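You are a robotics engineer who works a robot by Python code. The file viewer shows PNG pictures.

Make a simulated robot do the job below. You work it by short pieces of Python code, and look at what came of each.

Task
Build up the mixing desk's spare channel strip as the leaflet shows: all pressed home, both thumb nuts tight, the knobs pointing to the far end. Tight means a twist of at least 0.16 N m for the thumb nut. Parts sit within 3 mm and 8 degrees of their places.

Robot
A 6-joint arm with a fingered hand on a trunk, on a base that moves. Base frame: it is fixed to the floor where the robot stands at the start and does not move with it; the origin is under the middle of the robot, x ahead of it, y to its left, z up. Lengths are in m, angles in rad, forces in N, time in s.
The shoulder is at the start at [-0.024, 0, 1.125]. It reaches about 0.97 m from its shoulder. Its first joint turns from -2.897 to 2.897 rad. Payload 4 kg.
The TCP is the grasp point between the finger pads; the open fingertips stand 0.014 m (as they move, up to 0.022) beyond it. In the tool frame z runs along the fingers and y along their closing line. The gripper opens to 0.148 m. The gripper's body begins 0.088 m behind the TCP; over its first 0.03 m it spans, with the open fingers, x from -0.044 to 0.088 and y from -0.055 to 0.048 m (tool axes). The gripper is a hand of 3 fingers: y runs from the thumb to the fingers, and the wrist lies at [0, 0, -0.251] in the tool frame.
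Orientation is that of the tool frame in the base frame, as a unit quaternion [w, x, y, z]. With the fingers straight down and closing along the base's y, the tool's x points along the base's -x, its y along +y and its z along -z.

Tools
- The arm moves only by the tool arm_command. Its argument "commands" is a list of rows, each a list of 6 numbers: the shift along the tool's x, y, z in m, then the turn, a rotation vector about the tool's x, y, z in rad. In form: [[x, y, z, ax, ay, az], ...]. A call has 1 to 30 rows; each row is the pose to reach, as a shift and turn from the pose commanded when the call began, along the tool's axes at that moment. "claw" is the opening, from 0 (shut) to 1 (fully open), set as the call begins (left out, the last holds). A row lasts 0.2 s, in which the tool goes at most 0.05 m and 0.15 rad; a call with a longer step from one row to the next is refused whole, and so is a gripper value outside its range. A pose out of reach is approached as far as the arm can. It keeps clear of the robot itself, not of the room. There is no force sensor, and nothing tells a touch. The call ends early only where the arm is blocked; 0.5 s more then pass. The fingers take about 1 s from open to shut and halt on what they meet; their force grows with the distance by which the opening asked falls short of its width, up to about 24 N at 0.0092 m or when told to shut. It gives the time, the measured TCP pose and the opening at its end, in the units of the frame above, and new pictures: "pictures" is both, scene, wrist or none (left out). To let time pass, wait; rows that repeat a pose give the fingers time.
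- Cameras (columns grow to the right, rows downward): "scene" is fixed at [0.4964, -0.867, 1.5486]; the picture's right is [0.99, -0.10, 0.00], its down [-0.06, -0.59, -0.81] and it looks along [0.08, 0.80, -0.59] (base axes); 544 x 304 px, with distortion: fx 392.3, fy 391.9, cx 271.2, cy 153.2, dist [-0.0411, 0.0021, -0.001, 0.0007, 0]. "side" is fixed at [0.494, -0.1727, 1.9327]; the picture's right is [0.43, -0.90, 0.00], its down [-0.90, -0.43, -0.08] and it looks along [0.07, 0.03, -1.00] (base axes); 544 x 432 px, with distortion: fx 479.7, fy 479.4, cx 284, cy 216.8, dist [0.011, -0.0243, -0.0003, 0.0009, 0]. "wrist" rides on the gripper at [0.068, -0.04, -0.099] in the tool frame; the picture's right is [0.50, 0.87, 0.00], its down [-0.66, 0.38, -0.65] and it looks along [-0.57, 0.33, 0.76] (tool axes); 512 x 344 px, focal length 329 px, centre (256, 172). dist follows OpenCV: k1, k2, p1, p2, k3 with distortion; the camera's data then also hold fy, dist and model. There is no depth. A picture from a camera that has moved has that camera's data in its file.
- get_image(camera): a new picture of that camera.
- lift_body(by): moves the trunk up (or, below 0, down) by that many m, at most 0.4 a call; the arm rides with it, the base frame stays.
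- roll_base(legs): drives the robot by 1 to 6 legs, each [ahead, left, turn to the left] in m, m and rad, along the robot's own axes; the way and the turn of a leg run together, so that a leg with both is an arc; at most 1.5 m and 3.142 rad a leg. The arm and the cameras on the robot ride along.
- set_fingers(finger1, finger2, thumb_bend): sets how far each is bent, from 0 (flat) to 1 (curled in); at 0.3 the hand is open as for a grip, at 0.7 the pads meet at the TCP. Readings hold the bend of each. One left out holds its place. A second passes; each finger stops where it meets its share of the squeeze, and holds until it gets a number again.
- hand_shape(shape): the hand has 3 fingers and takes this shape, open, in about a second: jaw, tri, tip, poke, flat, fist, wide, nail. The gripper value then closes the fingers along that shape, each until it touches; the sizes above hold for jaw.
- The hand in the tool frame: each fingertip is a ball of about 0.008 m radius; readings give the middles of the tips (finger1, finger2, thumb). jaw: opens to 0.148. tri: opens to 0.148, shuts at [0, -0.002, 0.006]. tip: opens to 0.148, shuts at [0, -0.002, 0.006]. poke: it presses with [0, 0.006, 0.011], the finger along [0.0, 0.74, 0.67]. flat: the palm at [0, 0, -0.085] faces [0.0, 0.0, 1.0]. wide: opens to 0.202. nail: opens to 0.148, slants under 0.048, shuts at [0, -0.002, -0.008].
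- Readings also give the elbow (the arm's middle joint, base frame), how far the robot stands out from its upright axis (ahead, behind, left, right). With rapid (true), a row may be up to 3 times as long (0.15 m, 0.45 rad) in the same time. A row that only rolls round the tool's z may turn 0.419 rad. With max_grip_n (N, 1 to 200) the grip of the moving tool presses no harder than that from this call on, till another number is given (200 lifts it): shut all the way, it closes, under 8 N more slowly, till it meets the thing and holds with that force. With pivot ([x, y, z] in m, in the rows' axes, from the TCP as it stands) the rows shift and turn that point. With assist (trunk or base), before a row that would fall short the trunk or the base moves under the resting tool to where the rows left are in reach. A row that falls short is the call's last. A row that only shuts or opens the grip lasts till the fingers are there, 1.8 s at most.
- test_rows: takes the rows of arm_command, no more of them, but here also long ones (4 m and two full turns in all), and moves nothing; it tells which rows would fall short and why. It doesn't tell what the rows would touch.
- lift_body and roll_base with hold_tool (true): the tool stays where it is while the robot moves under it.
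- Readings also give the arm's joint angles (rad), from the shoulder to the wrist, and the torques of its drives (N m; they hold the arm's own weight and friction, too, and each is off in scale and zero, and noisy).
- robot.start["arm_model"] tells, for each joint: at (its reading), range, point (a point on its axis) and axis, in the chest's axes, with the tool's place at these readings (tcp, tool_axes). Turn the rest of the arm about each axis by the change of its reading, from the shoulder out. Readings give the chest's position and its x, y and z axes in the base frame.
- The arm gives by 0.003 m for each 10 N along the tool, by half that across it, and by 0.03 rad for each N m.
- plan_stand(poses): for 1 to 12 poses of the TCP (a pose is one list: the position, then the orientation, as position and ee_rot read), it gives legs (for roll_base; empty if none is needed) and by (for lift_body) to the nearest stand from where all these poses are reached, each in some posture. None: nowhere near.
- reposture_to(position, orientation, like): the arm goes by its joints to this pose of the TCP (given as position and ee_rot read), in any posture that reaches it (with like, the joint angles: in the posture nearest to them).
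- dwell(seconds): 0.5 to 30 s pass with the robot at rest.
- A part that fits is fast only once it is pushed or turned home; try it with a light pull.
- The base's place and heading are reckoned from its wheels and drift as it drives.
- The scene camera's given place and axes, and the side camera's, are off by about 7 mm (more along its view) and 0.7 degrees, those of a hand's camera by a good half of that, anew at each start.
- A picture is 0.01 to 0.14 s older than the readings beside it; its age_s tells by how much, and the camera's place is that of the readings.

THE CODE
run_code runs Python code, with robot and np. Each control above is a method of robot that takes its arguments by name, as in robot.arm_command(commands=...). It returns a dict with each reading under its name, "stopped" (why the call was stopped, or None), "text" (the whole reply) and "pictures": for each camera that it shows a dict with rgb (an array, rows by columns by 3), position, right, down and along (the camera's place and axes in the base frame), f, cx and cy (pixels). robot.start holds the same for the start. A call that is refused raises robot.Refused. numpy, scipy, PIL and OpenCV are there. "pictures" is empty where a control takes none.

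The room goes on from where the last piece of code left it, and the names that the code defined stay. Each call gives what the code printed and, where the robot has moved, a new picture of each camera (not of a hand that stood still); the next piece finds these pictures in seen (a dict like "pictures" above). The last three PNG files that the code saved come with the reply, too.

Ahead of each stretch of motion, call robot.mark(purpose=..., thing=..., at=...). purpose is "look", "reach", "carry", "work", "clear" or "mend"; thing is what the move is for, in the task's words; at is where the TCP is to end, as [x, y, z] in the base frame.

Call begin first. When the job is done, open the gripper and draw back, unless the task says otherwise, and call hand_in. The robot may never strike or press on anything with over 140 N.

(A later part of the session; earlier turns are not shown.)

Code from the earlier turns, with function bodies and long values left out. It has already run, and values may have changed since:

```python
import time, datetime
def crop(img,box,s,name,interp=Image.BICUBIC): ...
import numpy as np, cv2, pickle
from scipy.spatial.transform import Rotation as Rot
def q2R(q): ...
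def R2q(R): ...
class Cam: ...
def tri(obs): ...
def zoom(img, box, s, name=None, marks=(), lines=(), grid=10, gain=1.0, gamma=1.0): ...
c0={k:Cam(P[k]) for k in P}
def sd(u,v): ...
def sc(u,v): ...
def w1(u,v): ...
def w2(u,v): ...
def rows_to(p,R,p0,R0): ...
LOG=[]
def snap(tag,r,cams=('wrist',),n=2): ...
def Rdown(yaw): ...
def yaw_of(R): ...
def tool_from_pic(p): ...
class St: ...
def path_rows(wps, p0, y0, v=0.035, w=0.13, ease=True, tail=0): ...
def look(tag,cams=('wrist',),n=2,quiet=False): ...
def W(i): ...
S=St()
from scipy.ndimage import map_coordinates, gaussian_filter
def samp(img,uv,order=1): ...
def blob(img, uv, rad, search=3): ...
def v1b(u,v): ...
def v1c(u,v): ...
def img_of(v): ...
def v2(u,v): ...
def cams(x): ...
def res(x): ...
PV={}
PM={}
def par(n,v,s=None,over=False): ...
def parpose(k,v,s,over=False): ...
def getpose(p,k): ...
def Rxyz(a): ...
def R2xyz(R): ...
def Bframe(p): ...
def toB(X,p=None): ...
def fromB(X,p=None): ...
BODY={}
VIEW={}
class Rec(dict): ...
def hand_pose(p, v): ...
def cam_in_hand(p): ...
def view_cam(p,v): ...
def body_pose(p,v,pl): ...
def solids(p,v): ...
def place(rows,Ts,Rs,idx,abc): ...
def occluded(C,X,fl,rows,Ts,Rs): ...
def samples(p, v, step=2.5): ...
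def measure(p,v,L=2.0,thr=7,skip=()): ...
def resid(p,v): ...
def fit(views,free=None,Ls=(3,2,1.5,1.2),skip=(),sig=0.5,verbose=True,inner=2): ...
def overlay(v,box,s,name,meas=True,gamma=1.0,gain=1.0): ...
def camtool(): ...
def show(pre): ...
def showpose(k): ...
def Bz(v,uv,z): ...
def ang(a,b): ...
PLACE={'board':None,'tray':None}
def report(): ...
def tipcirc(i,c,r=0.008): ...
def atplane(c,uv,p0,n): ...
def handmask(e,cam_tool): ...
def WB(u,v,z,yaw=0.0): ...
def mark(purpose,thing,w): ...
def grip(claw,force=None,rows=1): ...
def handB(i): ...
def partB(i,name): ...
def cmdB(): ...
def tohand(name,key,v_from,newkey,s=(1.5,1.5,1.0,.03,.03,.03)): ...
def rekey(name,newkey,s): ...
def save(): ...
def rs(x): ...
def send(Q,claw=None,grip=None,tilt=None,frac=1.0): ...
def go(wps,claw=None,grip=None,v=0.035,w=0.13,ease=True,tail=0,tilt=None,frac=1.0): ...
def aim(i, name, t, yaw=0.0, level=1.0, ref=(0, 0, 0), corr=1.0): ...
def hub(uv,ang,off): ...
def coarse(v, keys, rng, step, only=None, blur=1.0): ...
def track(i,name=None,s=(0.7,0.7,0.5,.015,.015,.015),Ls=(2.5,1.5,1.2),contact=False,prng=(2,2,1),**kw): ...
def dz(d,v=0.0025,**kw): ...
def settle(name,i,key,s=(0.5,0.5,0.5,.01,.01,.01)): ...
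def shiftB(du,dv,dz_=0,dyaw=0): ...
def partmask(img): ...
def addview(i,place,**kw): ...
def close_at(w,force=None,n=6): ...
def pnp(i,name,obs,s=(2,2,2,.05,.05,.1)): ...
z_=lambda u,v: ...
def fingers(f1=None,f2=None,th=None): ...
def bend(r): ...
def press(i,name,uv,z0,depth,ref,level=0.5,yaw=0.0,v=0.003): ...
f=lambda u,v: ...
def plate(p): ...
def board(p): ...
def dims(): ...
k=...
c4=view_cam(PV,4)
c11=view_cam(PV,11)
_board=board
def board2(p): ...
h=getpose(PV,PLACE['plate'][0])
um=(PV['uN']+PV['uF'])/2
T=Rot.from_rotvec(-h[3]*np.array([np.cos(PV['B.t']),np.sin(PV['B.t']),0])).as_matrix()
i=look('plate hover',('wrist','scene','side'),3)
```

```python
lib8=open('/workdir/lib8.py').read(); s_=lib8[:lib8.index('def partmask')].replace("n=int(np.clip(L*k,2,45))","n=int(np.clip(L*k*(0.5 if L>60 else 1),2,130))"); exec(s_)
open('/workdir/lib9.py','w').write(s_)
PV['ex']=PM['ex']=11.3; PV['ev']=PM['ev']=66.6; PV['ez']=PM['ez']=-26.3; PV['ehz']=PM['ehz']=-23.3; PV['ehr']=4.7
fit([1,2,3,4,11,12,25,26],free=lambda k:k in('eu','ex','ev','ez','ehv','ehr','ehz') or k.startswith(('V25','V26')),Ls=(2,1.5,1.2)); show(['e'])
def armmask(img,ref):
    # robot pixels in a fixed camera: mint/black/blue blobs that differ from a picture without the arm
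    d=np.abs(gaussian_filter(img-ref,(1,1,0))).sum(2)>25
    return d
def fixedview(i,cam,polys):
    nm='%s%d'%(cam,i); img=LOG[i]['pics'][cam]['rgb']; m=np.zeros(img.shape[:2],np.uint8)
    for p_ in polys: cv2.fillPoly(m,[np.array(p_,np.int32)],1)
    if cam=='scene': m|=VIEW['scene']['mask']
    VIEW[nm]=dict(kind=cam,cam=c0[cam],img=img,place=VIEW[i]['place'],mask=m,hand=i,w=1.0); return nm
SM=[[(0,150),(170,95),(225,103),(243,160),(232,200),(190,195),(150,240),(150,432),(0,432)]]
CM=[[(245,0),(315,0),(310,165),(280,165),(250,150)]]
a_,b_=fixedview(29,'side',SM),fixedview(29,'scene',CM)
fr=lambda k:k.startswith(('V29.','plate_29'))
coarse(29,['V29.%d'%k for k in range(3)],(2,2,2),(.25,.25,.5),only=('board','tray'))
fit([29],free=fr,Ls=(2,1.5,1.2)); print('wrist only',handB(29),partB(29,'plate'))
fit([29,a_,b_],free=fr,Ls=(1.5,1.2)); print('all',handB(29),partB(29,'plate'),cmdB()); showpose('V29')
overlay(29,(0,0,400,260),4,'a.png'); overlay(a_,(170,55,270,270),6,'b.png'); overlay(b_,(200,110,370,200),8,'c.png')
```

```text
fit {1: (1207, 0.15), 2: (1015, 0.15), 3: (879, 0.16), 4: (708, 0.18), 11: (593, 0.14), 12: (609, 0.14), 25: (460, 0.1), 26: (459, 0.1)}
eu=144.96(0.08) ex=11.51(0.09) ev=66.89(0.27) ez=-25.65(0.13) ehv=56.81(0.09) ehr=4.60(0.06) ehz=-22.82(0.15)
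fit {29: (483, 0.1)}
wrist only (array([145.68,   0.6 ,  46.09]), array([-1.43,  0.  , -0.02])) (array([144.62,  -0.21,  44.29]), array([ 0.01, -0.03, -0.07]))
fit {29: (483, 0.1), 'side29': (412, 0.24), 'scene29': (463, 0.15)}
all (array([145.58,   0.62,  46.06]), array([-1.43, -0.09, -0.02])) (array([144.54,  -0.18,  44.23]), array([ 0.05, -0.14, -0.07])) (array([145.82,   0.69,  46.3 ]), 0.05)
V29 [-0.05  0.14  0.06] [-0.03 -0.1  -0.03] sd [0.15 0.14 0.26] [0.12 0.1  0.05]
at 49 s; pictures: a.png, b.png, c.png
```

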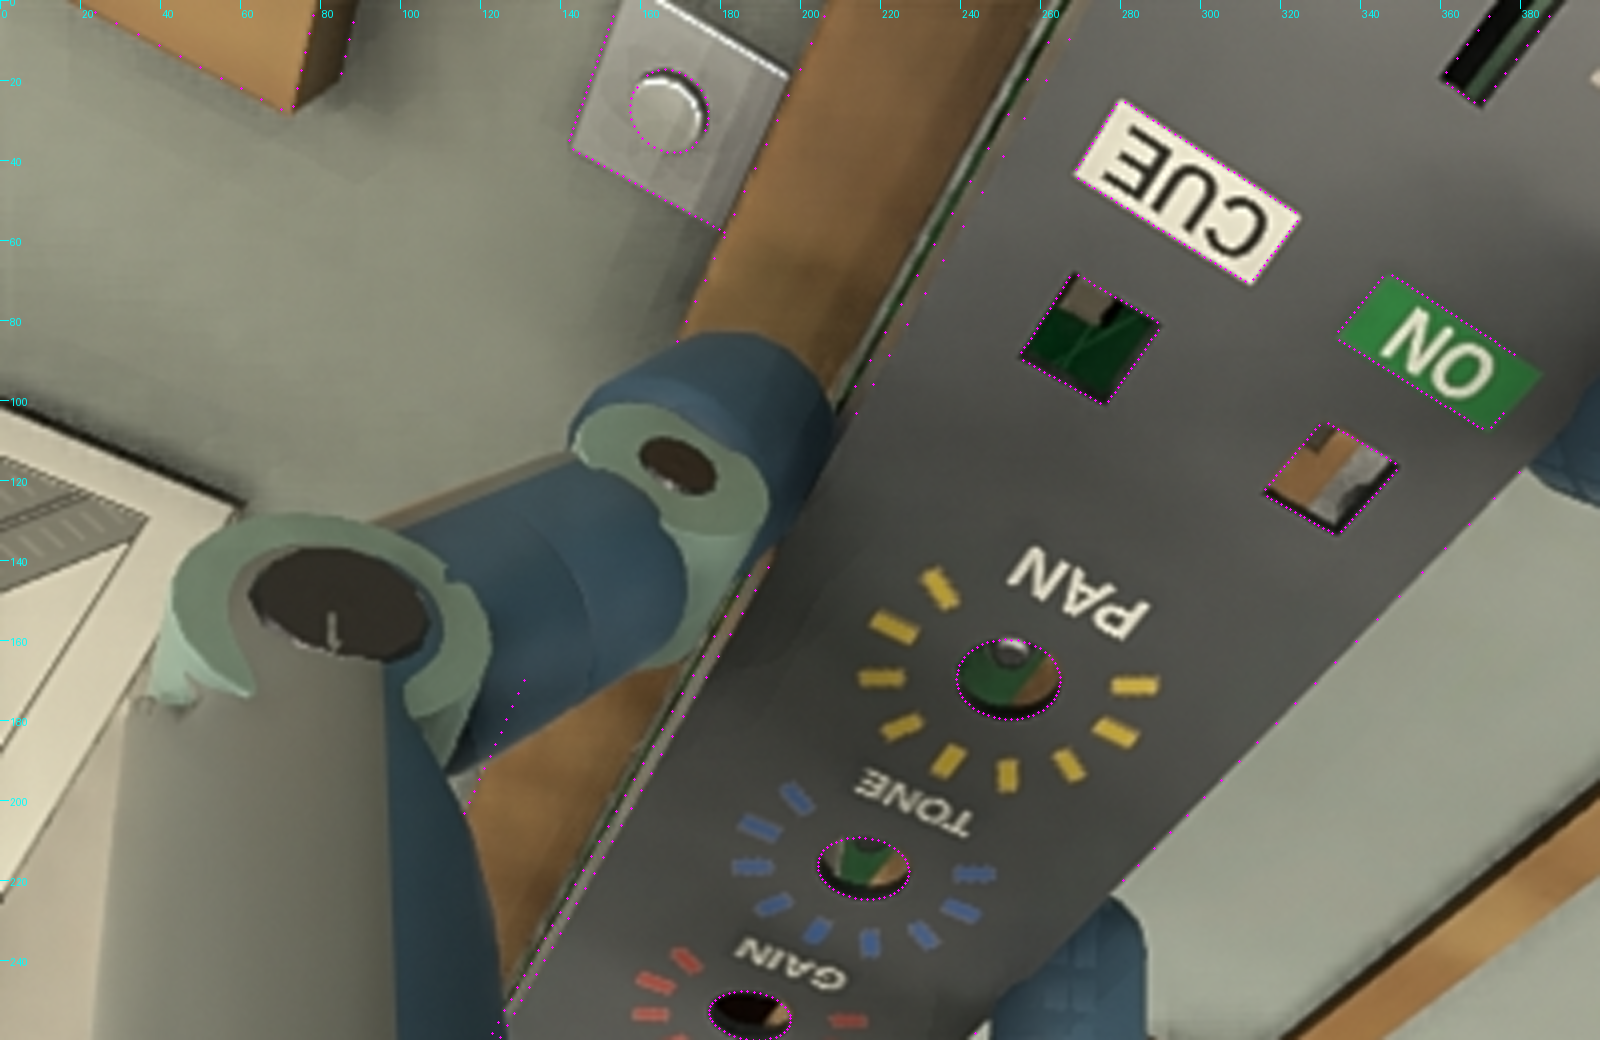

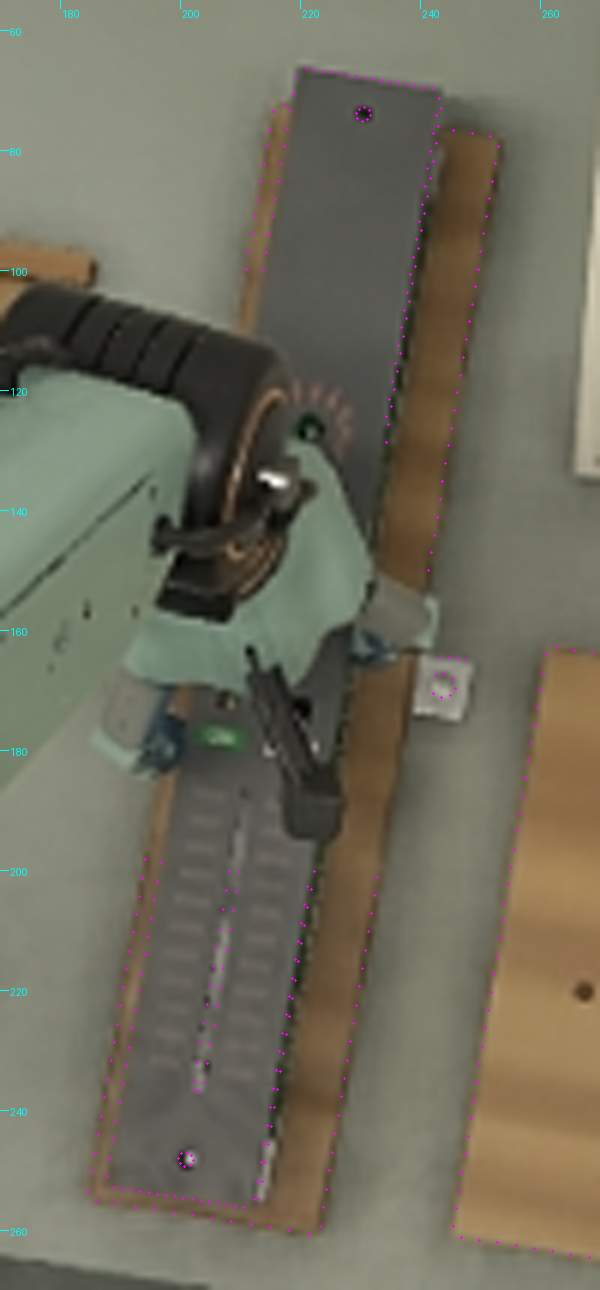

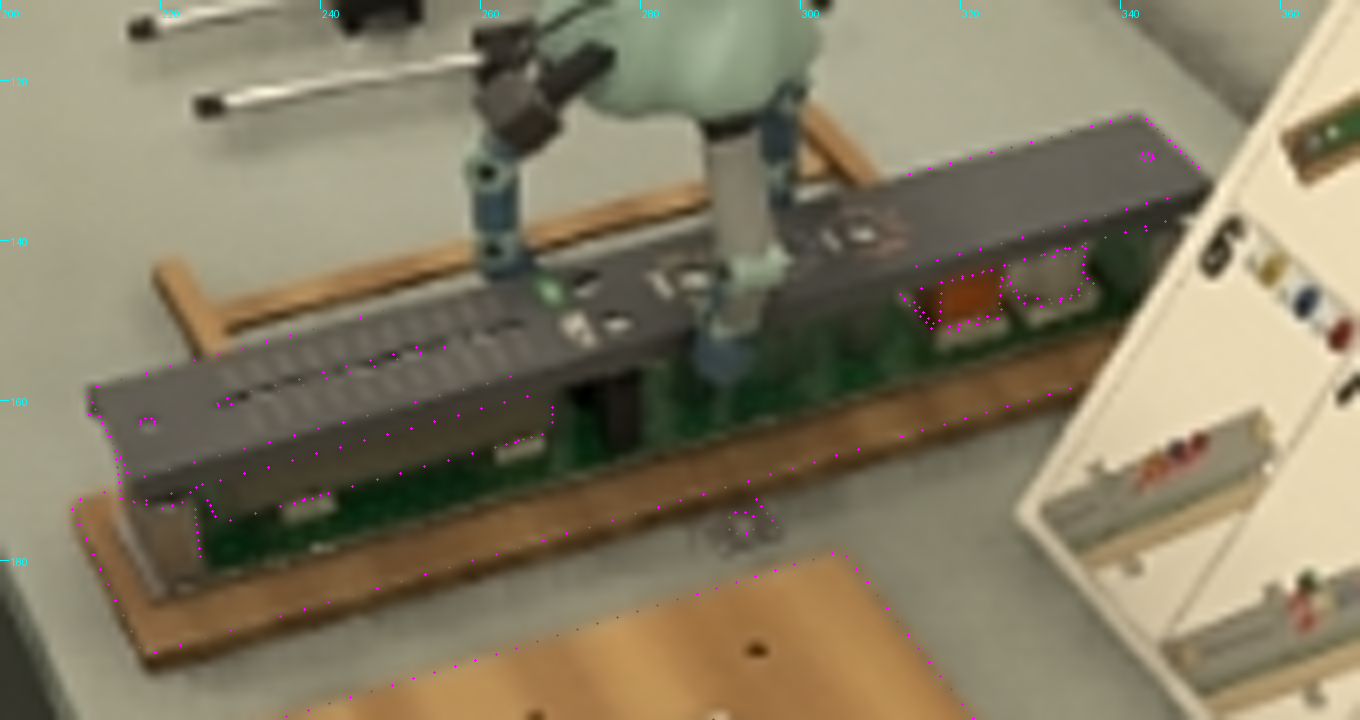

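```python
def platefit(i,contact=False):
    track(i,'plate',s=(1,1,1,.02,.01,.01),contact=contact)
    a_,b_=fixedview(i,'side',SM),fixedview(i,'scene',CM)
    fit([i,a_,b_],free=lambda k:k.startswith(('V%d.'%i,'plate_%d.'%i)),Ls=(1.5,1.2)); print('all',handB(i),partB(i,'plate'))
g,T=aim(29,'plate',(um,0,32.5),level=0.0,yaw=0.0)
go(g,v=0.003,ease=False)
i=look('plate partway',('wrist','scene','side'),3); platefit(i,True)
overlay(i,(100,0,450,300),4,'a.png')
```

```text
#30 plate partway cmd [0.6282 0.0492 0.8793] 17.26 | pic-cmd mm [-0.07  1.33  1.09] rot deg [ 0.05 -0.   -0.22] | read-pic [ 1.31 -1.85 -0.02]
   w 0.065 [0.44, 0.44, 0.59] [[0.046, 0.0309, 0.0063], [-0.0462, 0.0314, 0.0064], [-0.0001, -0.0339, 0.0092]] q [-0.113, 0.515, 0.0, 1.929, -0.072, 0.562, -1.691] tq [-0.33, -19.11, -0.09, -4.68, 0.02, 0.03, 0.04] chest [0.1265, 0.0012, 1.1286]
fit {30: (515, 0.13)}
cmd (array([146.03,   0.87,  34.57]), 0.11) hand (array([145.82,   1.08,  36.83]), array([-1.19,  0.13,  0.  ])) sd [0.15 0.13 0.13]
plate_30 [-0.99 -0.72 -2.04] [ 1.7  -0.07 -0.06] sd [0.04 0.03 0.09] [0.13 0.06 0.03]
plate in B (array([144.83,   0.31,  34.81]), array([ 0.51,  0.06, -0.06]))
fit {30: (522, 0.13), 'side30': (417, 0.27), 'scene30': (440, 0.2)}
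all (array([145.78,   1.05,  36.64]), array([-1.14, -0.04, -0.06])) (array([144.85,   0.33,  34.48]), array([ 0.71, -0.17, -0.15]))
at 50 s; pictures: scene, wrist, side, a.png
```

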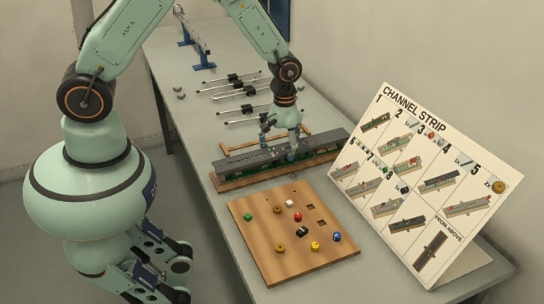

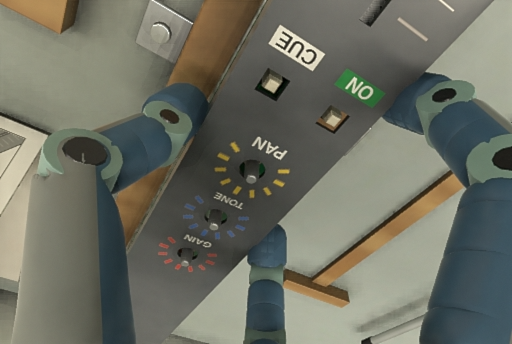

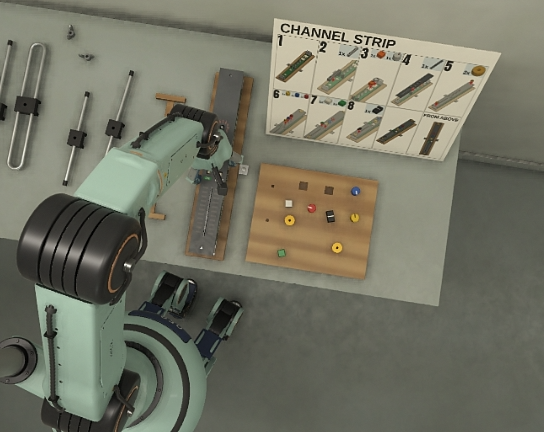

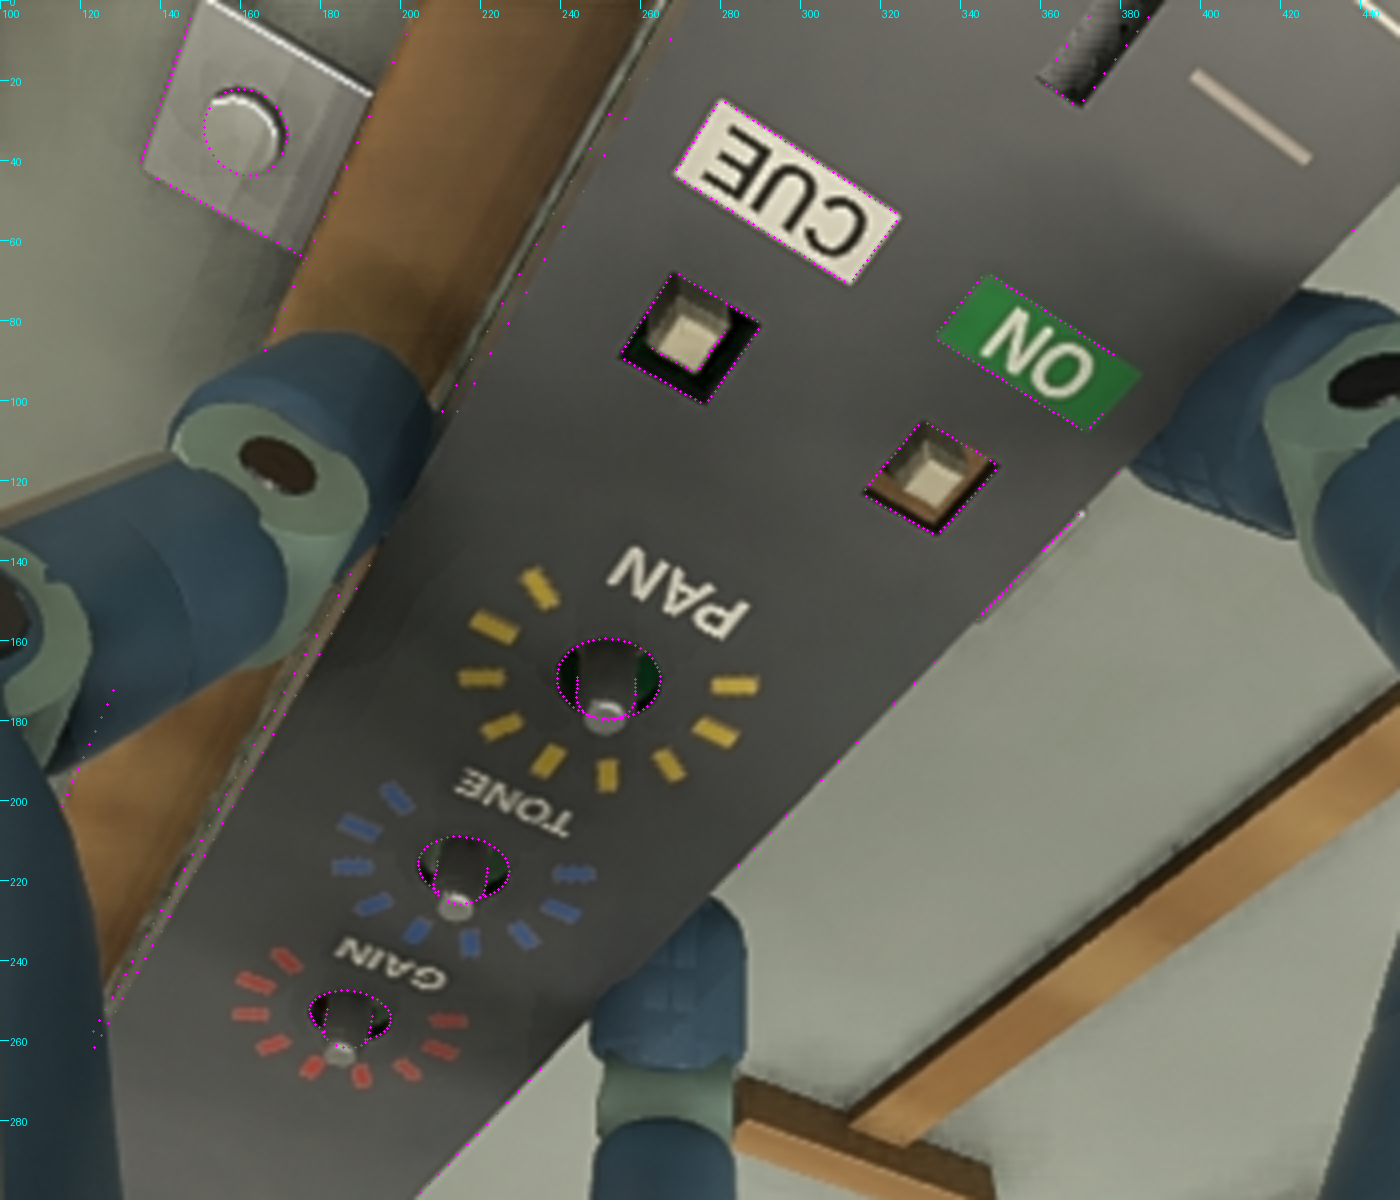

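```python
zoom(W(15),(440,35,512,95),12,'a.png'); zoom(W(8),(135,235,215,310),12,'b.png'); zoom(W(21),(140,220,200,265),14,'c.png')
```

```text
at 50 s; pictures: a.png, b.png, c.png
```

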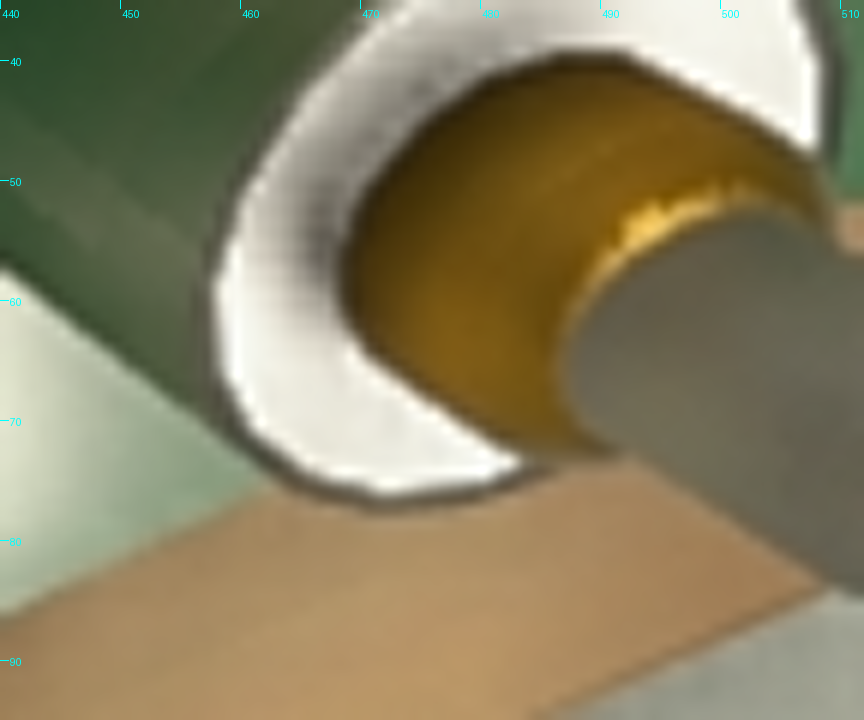

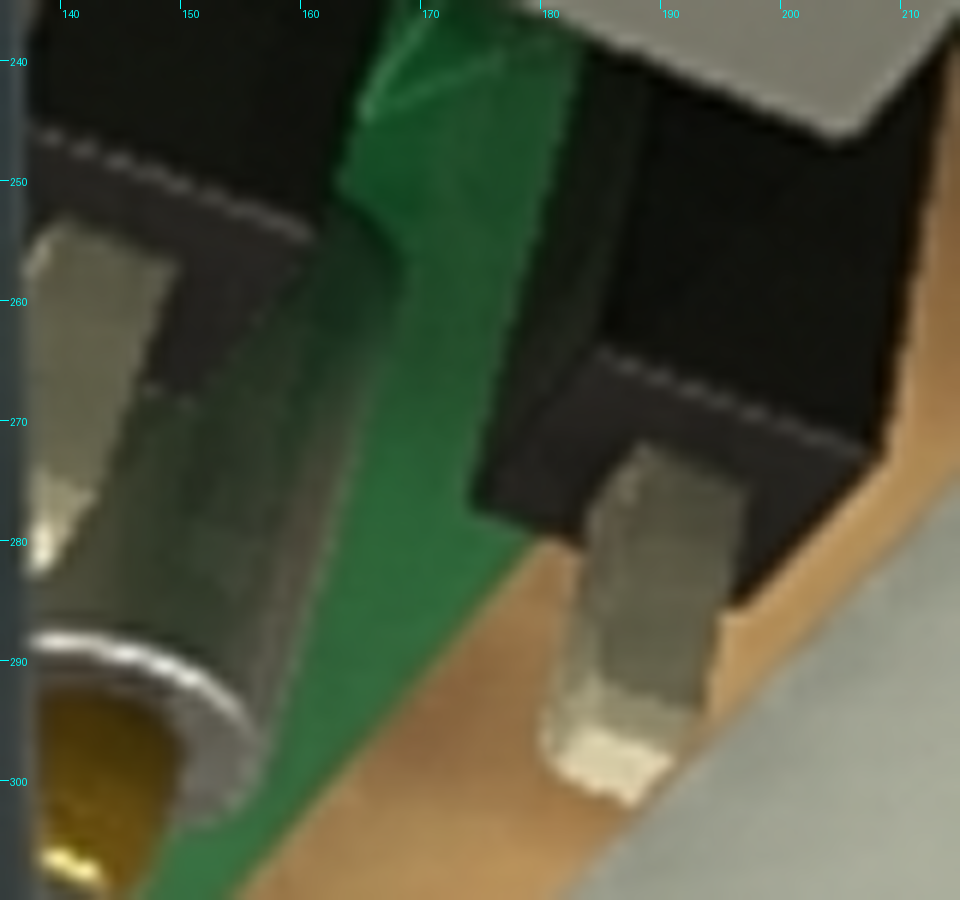

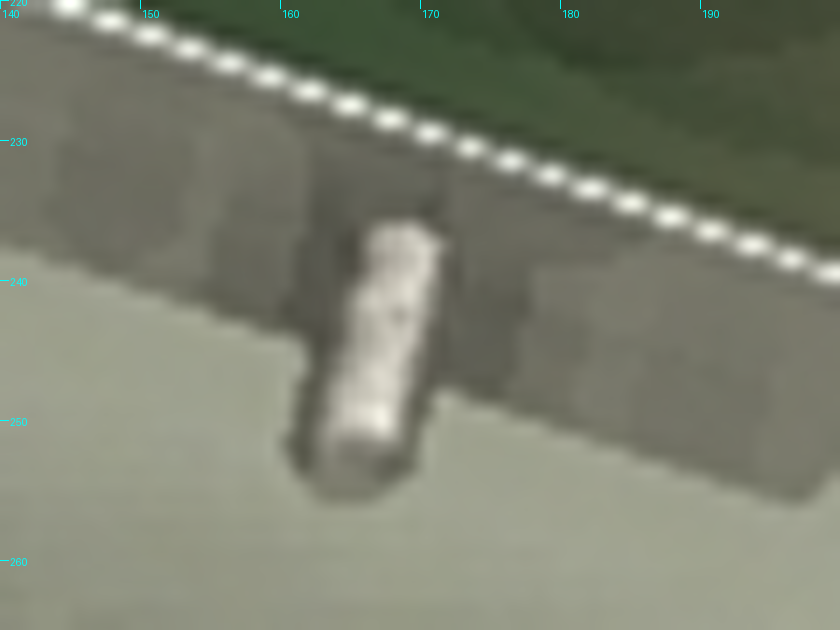

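```python
for k,v in dict(shtr=1.9,shtz=38.6,smth=1.8,smtz=35.3,sttr=1.7,sttz=35.3).items(): par(k,v,1)
PV['shz']=PM['shz']=36.5; PV['smz']=PM['smz']=32.5; PV['stz']=PM['stz']=34.5
def board(p):
    L=[('base','Bt',(p['b0']+p['b1'])/2,0,p['tz'],p['bz'],(p['b1']-p['b0'])/2,p['bw'])]
    for n in 'NF':
        u=p['u'+n]
        L+=[('blk'+n,'Bts',u,0,p['pz'],p['kz'],p['kx'],p['ky']),('stud'+n,'Cs',u,0,p['kz']+2,p['sttz']-1.2,p['str_'],p['str_']),('studtip'+n,'Ctn',u,0,p['sttz']-1.2,p['sttz'],p['sttr'],p['sttr'])]
    for n,u in (('N',0),('F',p['fs'])):
        L+=[('sock'+n,'Bt',u,0,p['pz'],-0.0,p['sh'],p['sh']),('hole'+n,'P',u,0,0,0,1.5,1.5)]
    for n in '12':
        L+=[('s'+n,'Bt',p['u'+n],0,p['pz'],0,p['h'+n],p['h'+n])]+[('s%sh'%n,'P',p['s'+n+a],k*p['s'+n+'v'],0,0,1.4,1.4) for a,k in (('a',0),('b',1),('b',-1))]
    for k in (1,-1):
        L+=[('sw','Bts',p['swu'],k*p['swv'],p['pz'],p['swz'],p['swh'],p['swh']),('stem','Bs',p['swu'],k*p['swv'],p['swz'],p['smtz']-2.5,p['smh'],p['smh']),('stemtip','Btn',p['swu'],k*p['swv'],p['smtz']-2.5,p['smtz'],p['smth'],p['smth'])]
    for k in range(3):
        u=p['po0']+k*p['pod']
        L+=[('pot','Ctos',u,0,p['pz'],p['poz'],p['por'],p['por']),('collar','C',u,0,p['poz'],p['kz']+2,3.6,3.6),('shaft','Cs',u,0,p['kz']+3,p['shtz']-2.5,p['shr'],p['shr']),('shafttip','Ctn',u,0,p['shtz']-2.5,p['shtz'],p['shtr'],p['shtr'])]
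    for k in (1,-1):
        L+=[('ear','Bto',p['eu'],k*(p['ev']+p['bw']-3)/2,p['tz'],p['ez'],p['ex'],(p['ev']-p['bw']+3)/2),('earhead','Ctob',p['eu'],k*p['ehv'],p['ez'],p['ehz'],p['ehr'],p['ehr'])]
    return L
BODY['board']=board
def tipz(v,uv,u,vv):
    c=view_cam(PV,v); d=c.ray(uv); t=((np.array([u,vv])-c.C[:2])@d[:2])/(d[:2]@d[:2]); return (c.C+t*d).round(2)
pR=PV['po0']+2*PV['pod']
print(tipz(13,(1461/3,228/3),pR,0),tipz(21,(903/3,205/3),pR,0),tipz(24,(120+730/4,20+257/4),pR,0),tipz(8,(135+610/12,235+767/12),PV['swu'],13),tipz(21,(140+345/14,220+470/14),PV['uF'],0),tipz(2,(180+1245/4,99/4),PV['uN'],0))
```

```text
[220.56  -0.1   39.21] [220.67   0.06  38.77] [220.57   0.16  38.45] [116.94  12.84  34.79] [340.35   0.04  33.55] [-51.09  -0.01  33.93]
at 50 s; pictures: none, as the robot has not moved
```

```python
PV['shtz']=PM['shtz']=38.8; PV['smtz']=PM['smtz']=34.8; PV['sttz']=PM['sttz']=33.8
fit([2,3,6,7,8,13,14,21,22,24],free=lambda k:k in('shtr','shtz','smth','smtz','sttr','sttz','shr','str_','smh','po0','pod','swu','swv','uF'),Ls=(1.5,1.2)); show(['sh','sm','st','po0','pod','swu','swv','uF','uN'])
addview(30,VIEW[30]['place'])
coarse(30,['V30.%d'%k for k in range(3)],(2,2,3),(.25,.25,.5),only=('board','tray'))
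fit([30],free=lambda k:k.startswith(('V30.','plate_30.')),Ls=(2,1.5,1.2)); print(handB(30),partB(30,'plate'),cmdB())
overlay(30,(130,0,400,290),4,'a.png')
```

```text
fit {2: (1034, 0.15), 3: (887, 0.16), 6: (768, 0.14), 7: (722, 0.13), 8: (709, 0.32), 13: (562, 0.1), 14: (592, 0.09), 21: (775, 0.15), 22: (765, 0.17), 24: (746, 0.32)}
uN=-50.87(0.09) uF=340.34(0.02) str_=2.43(0.04) stz=34.50(2.50) sh=9.13(0.04) swu=116.89(0.03) swv=12.94(0.02) smh=2.51(0.03) smz=32.50(0.13) po0=152.90(0.07) pod=33.91(0.04) shr=2.96(0.02) shz=36.50(0.11) shc=1.20(0.00) shtr=1.76(0.03) shtz=38.79(0.06) smth=1.98(0.05) smtz=34.64(0.06) sttr=1.45(0.06) sttz=34.11(0.08)
fit {30: (547, 0.14)}
(array([145.98,   1.13,  35.2 ]), array([-1.44, -0.12,  0.12])) (array([145.  ,   0.36,  33.18]), array([ 0.31, -0.17,  0.07])) (array([146.03,   0.87,  34.57]), 0.11)
at 50 s; pictures: a.png
```

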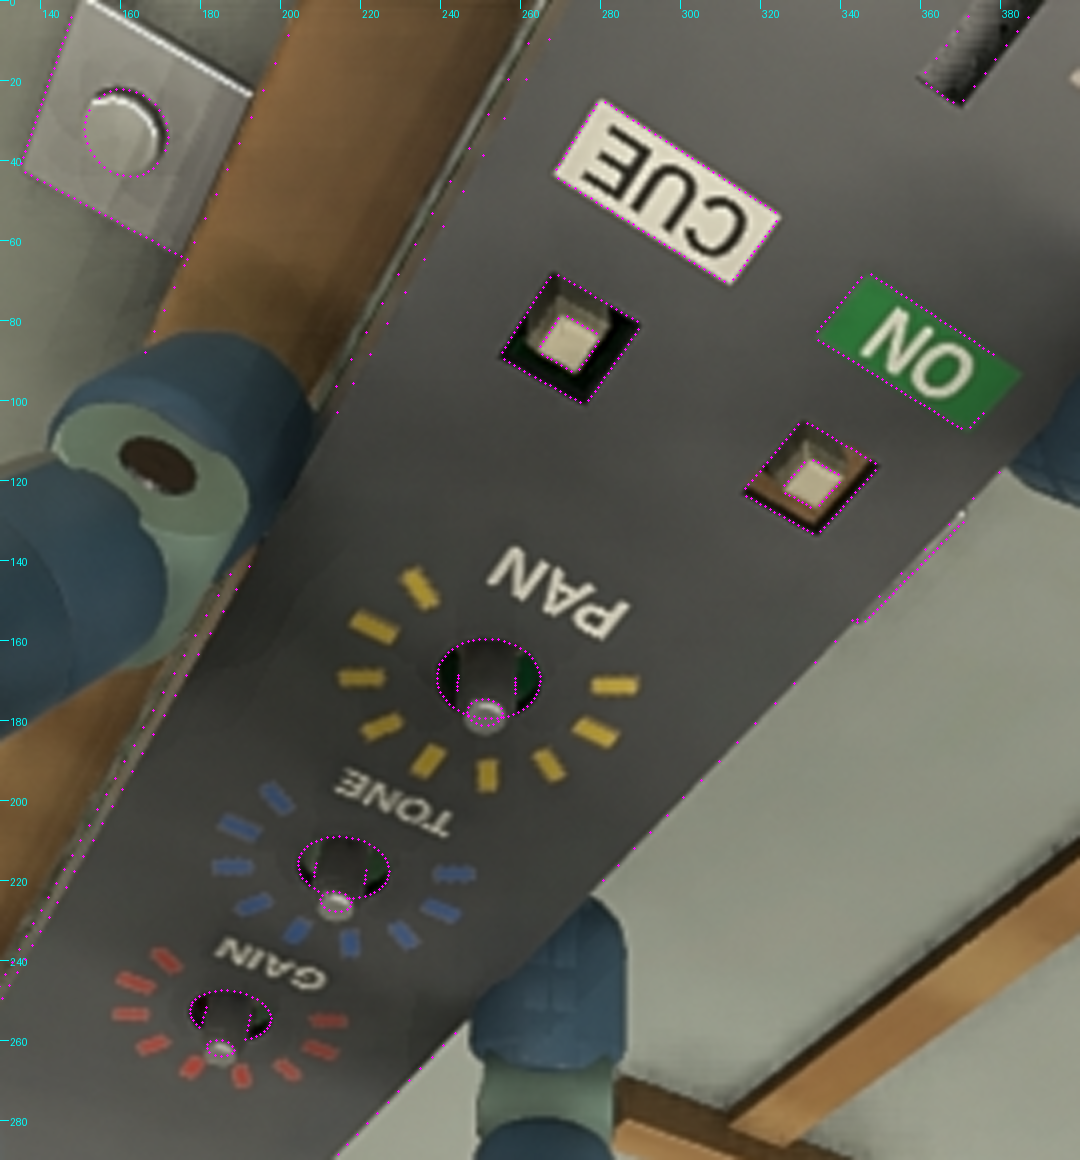

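```python
mark('work','faceplate',shiftB(-0.2,-0.3,-10.5))
go(shiftB(-0.2,-0.3,-10.5),v=0.003,ease=False)
i=look('plate down',('wrist','scene','side'),3)
rekey('plate','plate_%d'%i,(1,1,2,.03,.01,.01)); addview(i,PLACE,cmdw=0.7,sp=1.2)
coarse(i,['plate_%d.%d'%(i,k) for k in range(3)],(2,2,3),(.25,.25,.5),only='plate')
coarse(i,['V%d.%d'%(i,k) for k in range(3)],(2,2,3),(.25,.25,.5),only=('board','tray'))
fit([i],free=lambda k:k.startswith(('V%d.'%i,'plate_%d.'%i)),Ls=(2,1.5,1.2)); print(handB(i),partB(i,'plate'),cmdB()); showpose('plate_%d'%i)
overlay(i,(130,0,400,290),4,'a.png')
a_,b_=fixedview(i,'side',SM),fixedview(i,'scene',CM); overlay(b_,(200,110,370,200),8,'c.png')
```

```text
#31 plate down cmd [0.6281 0.0489 0.8688] 17.26 | pic-cmd mm [-0.32  1.23  2.59] rot deg [-0.02 -0.07 -0.15] | read-pic [1.96 0.6  0.28]
   w 0.0649 [0.44, 0.44, 0.59] [[0.046, 0.0309, 0.0063], [-0.0462, 0.0314, 0.0064], [-0.0001, -0.0339, 0.0092]] q [-0.113, 0.532, 0.0, 1.927, -0.073, 0.546, -1.688] tq [-0.09, -14.84, 0.19, -3.21, 0.13, -0.16, -0.03] chest [0.1261, 0.0012, 1.1287]
fit {31: (605, 0.14)}
(array([146.31,   1.63,  26.89]), array([-1.49, -0.07, -0.02])) (array([145.27,   0.8 ,  26.09]), array([-0.12,  0.05, -0.04])) (array([145.83,   0.57,  24.07]), 0.11)
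plate_31 [-1.05 -0.81 -0.82] [ 1.37  0.12 -0.02] sd [0.04 0.03 0.09] [0.14 0.06 0.03]
at 51 s; pictures: scene, wrist, side, a.png, c.png
```

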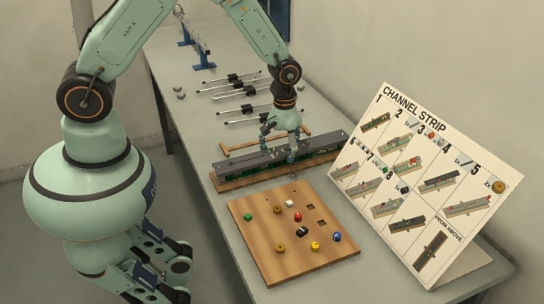

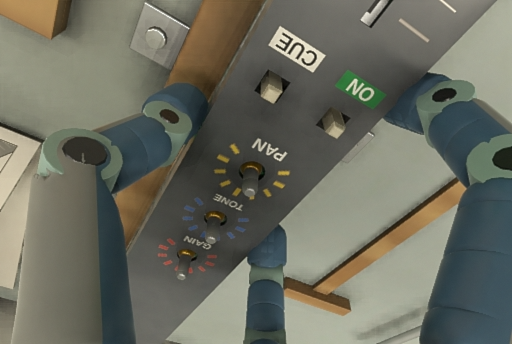

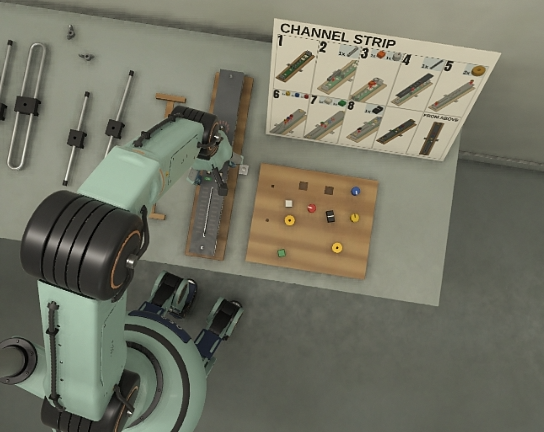

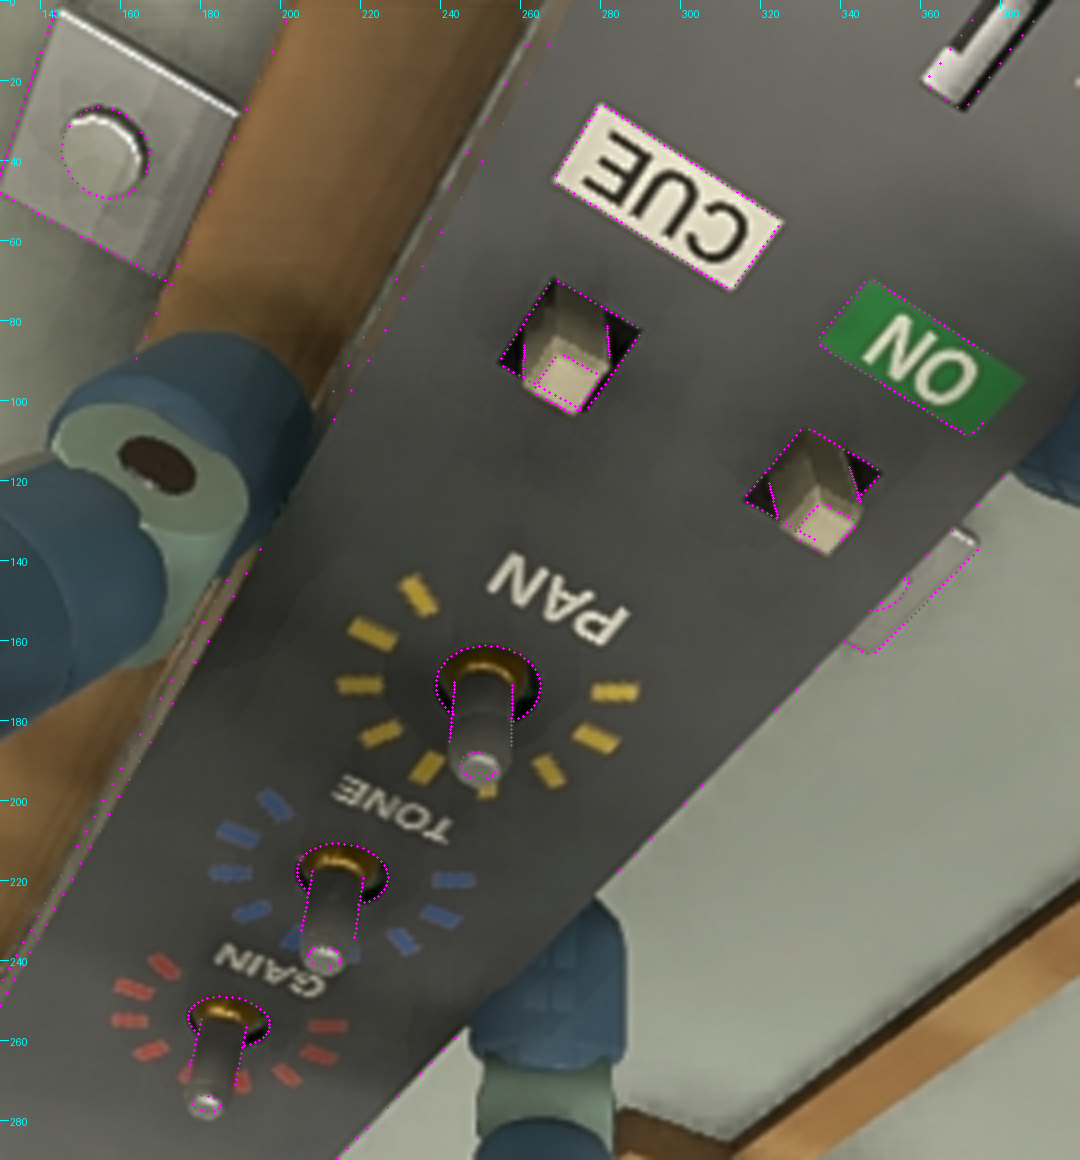

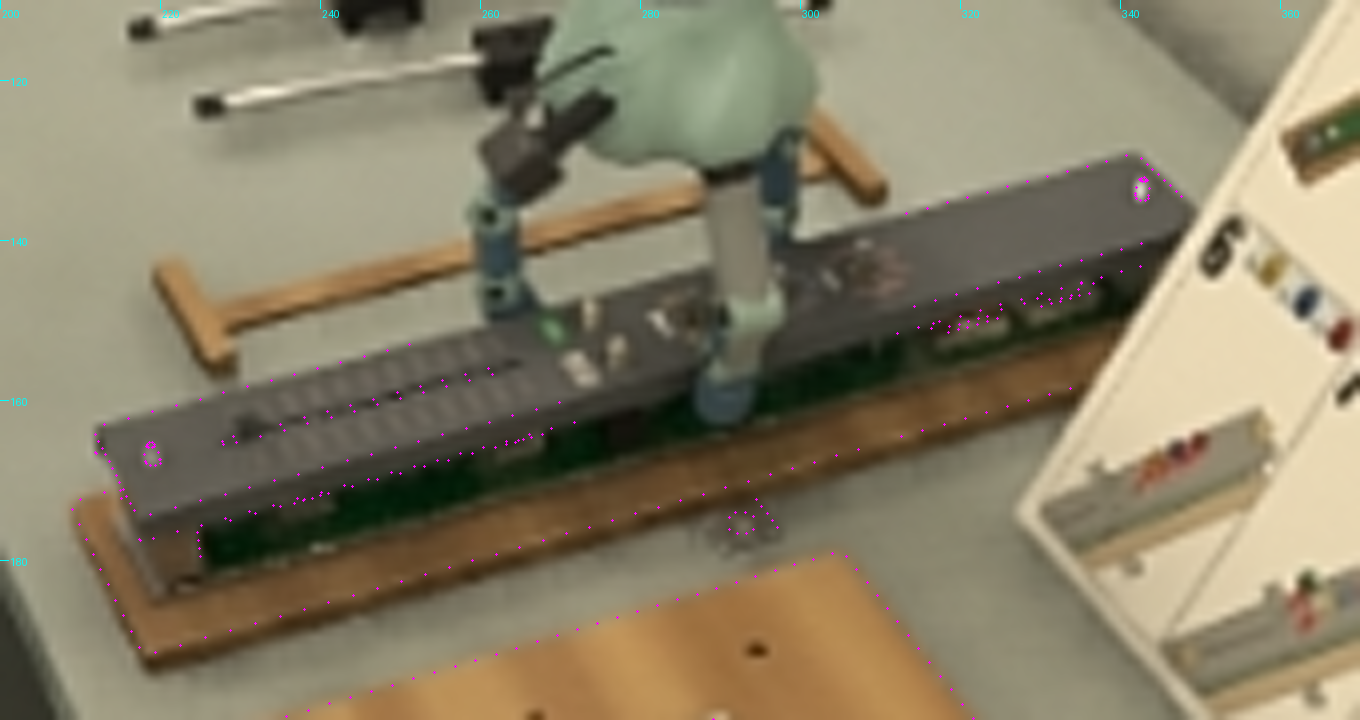

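```python
for v in (8,9,10,15,16,23,24):
    addview(v,VIEW[v]['place'],cmdw=0,sp=1.0)
    coarse(v,['V%d.%d'%(v,k) for k in range(3)],(2.5,2.5,2.5),(.4,.4,.5),only=('board','tray','plate'))
    fit([v],free=lambda k:k.startswith('V%d.'%v),Ls=(2,1.5),verbose=False)
PV['V31.2']-=0.9
coarse(31,['V31.%d'%k for k in range(3)],(1,1,1),(.2,.2,.25),only=('board/stem','board/shaft'))
ALL=[1,2,3,4,6,7,8,11,12,13,14,15,21,22,24,25,26,29,30,31,'side','scene']
t0=time.time(); fit(ALL,Ls=(2.5,1.5,1.2)); print(time.time()-t0); dims(); showpose('he')
for v in (29,30,31): print(handB(v),partB(v,'plate'))
print(partB(8,'fader'),partB(15,'can'),partB(24,'orange'))
overlay(31,(130,0,400,290),4,'a.png'); save()
```

```text
fit {1: (1237, 0.15), 2: (1035, 0.17), 3: (888, 0.17), 4: (661, 0.18), 6: (762, 0.13), 7: (724, 0.12), 8: (698, 0.13), 11: (595, 0.14), 12: (610, 0.13), 13: (562, 0.1), 14: (592, 0.08), 15: (582, 0.1), 21: (776, 0.15), 22: (766, 0.17), 24: (743, 0.15), 25: (459, 0.1), 26: (458, 0.08), 29: (482, 0.07), 30: (561, 0.1), 31: (611, 0.12), 'side': (982, 0.21), 'scene': (850, 0.17)}
29.666524648666382
tz=-28.33 bz=-17.09 b0=-72.97 b1=362.09 bw=44.63 pz=-6.02 uN=-50.87 uF=340.48 kx=7.68 ky=20.71 kz=23.27 str_=2.43 stz=34.50 fs=79.87 sh=9.04 u1=260.75 u2=300.55 h1=15.00 h2=15.02 s1a=253.66 s1b=267.63 s1v=6.02 s2a=308.62 s2b=295.42 s2v=6.88 swu=116.92 swv=12.95 swh=6.71 swz=21.15 smh=2.51 smz=32.50 po0=152.92 pod=33.95 por=7.89 poz=18.64 shr=2.99 shz=36.50 t0=-64.79 t1=164.97 t2=-369.49 t3=-95.04 trz=-14.68 fpx=209.55 fpy=26.91 fph=10.37 fdx=62.64 fdy=8.84 fdh=21.79 fsx=54.16 fsy=1.14 lvu=-46.00 lvx=4.50 lvy=0.90 lvh=15.00 canr=13.95 canh=21.31 cand=8.04 orx=12.61 ory=11.82 orh=21.27 ord_=8.26 knr=9.34 knh=16.89 nr=11.23 nh=8.88 btx=7.61 bth=12.03 cpx=12.78 cpy=7.79 cph=11.93 fphr=5.39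 fpsu=-114.66 fpsx=55.79 fpsy=2.10 ptu=4.21 ptx=4.30 pty=1.17 B.x=488.83 B.y=5.34 B.z=844.83 B.t=0.30 f=0.00 k1=-0.00 canc=1.50 knc=1.00 squ=-27.82 sqh=4.43 lbu=-42.17 lbx=3.32 lby=8.56 fpr=2.74 shc=1.20 pcf=0.80 btc=0.35 eu=144.89 ex=11.48 ev=66.39 ez=-25.55 ehv=56.93 ehr=4.60 ehz=-22.86 shtr=1.80 shtz=38.90 smth=1.94 smtz=34.53 sttr=1.43 sttz=34.17 Bt deg 17.132744865796624 f 0.0004388932821403391 -0.0012882759427603075
he [-3.23 -0.89 -4.02] [ 0.09  0.26 -0.53] sd [0.29 0.31 0.35] [0.05 0.06 0.07]
(array([145.75,   0.58,  45.98]), array([-1.38, -0.01, -0.04])) (array([144.72,  -0.22,  44.16]), array([ 0.12, -0.03, -0.1 ]))
(array([146.35,   1.27,  34.47]), array([-1.42, -0.23, -0.03])) (array([145.4 ,   0.5 ,  32.46]), array([ 0.32, -0.28, -0.09]))
(array([146.43,   1.64,  26.65]), array([-1.53, -0.1 , -0.03])) (array([145.43,   0.81,  25.83]), array([-0.12,  0.  , -0.06]))
(array([30.31,  0.14, 21.36]), array([-0.27,  0.01, -0.07])) (array([300.6 ,   0.12,  21.34]), array([-0.19, -0.08, -0.07])) (array([261.04,   0.27,  20.65]), array([-0.3 , -0.32, -0.29]))
at 51 s; pictures: a.png
```

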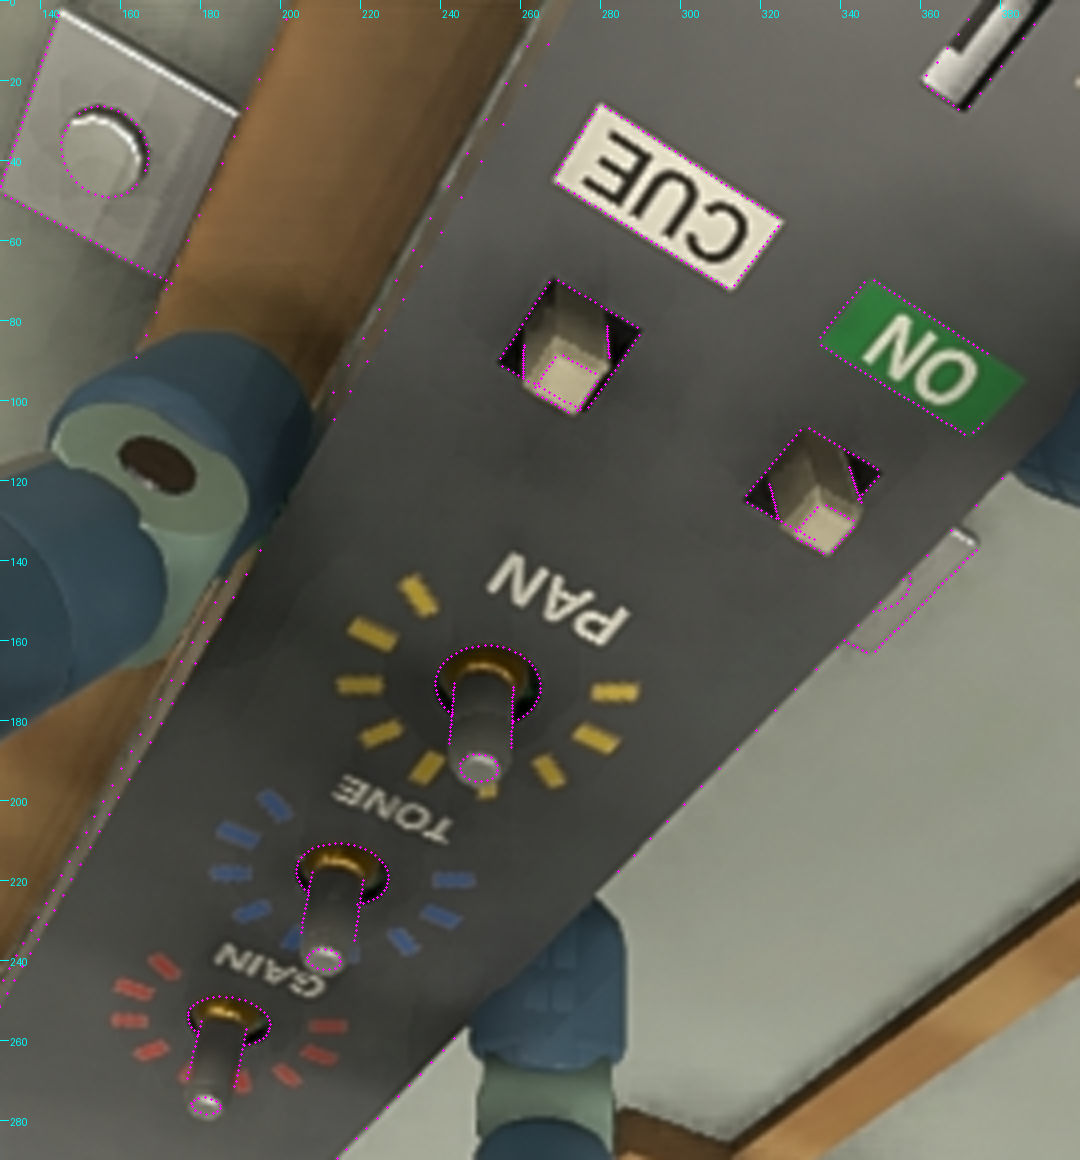

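```python
settle('plate',31,'plateIn',(0.6,0.6,0.3,.002,.002,.003))
cs,cc_=view_cam(PV,'side'),view_cam(PV,'scene')
LB=tri([(cs,(266.2,134)),(cc_,(327,174))]); LT=tri([(cs,(274.2,18.2)),(cc_,(384.4,81.6))]); print('leaflet edge',LB,LT)
th_,Rh=hand_pose(PV,29)
for a,b in [((222,190),(264.5,129)),]: print('cam body',Rh.T@(tri([(cs,a),(cc_,b)])[0]-th_))
print([ (Rh.T@(cs.atz(uv,th_[2]+z)-th_)).round(0) for uv in [(217.5,194),(226,195),(227,184),(218,183)] for z in (105,120)])
c_=toB(S.p)
mark('clear','faceplate',WB(c_[0],c_[1],64))
grip(0.93)
na=getpose(PV,'nutA0')
g=WB(na[0]-0.7,na[1],0.2,30)
go([WB(c_[0],c_[1],58,0)],v=0.03,ease=False,tilt=np.eye(3))
mark('reach','thumb nut',g)
go([WB(c_[0]-15,c_[1]-30,66,5),WB(na[0]-0.7,na[1],50,30),g],claw=0.23,v=0.035)
i=look('at nut A'); track(i)
overlay(i,(0,0,512,344),3,'a.png'); save()
```

```text
leaflet edge (array([234.9071, -95.3051, -20.9496]), [array([-0.05,  0.08]), array([ 0.07, -0.01])]) (array([386.1262, -93.142 , 235.5602]), [array([-0.2,  0.3]), array([ 0.24, -0.07])])
cam body [-75.786  -40.7876  95.0808]
[array([-86., -35., 104.]), array([-88., -37., 119.]), array([-86., -52., 104.]), array([-87., -54., 119.]), array([-64., -50., 104.]), array([-66., -52., 119.]), array([-65., -32., 104.]), array([-67., -35., 119.])]
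#32 at nut A cmd [ 0.5811 -0.1553  0.845 ] 47.13 | pic-cmd mm [-0.35  1.37  1.46] rot deg [ 0.01  0.06 -0.19] | read-pic [ 0.51 -0.97 -0.59]
   w 0.0316 [0.7, 0.7, 0.62] [[0.0101, 0.0058, 0.0015], [-0.0111, 0.0059, 0.0009], [0.0006, -0.0182, 0.0012]] q [0.353, 0.562, 0.0, 2.0, 0.103, 0.457, -2.827] tq [0.43, -17.68, 0.09, -3.86, 0.12, -0.12, 0.0] chest [0.1264, 0.0012, 1.1286]
fit {32: (321, 0.27)}
cmd (array([  40.89, -180.7 ,    0.2 ]), 30.0) hand (array([  43.6 , -182.08,    3.52]), array([-0.09,  0.  , 29.99])) sd [0.05 0.03 0.05]
at 56 s; pictures: scene, wrist, side, a.png
```

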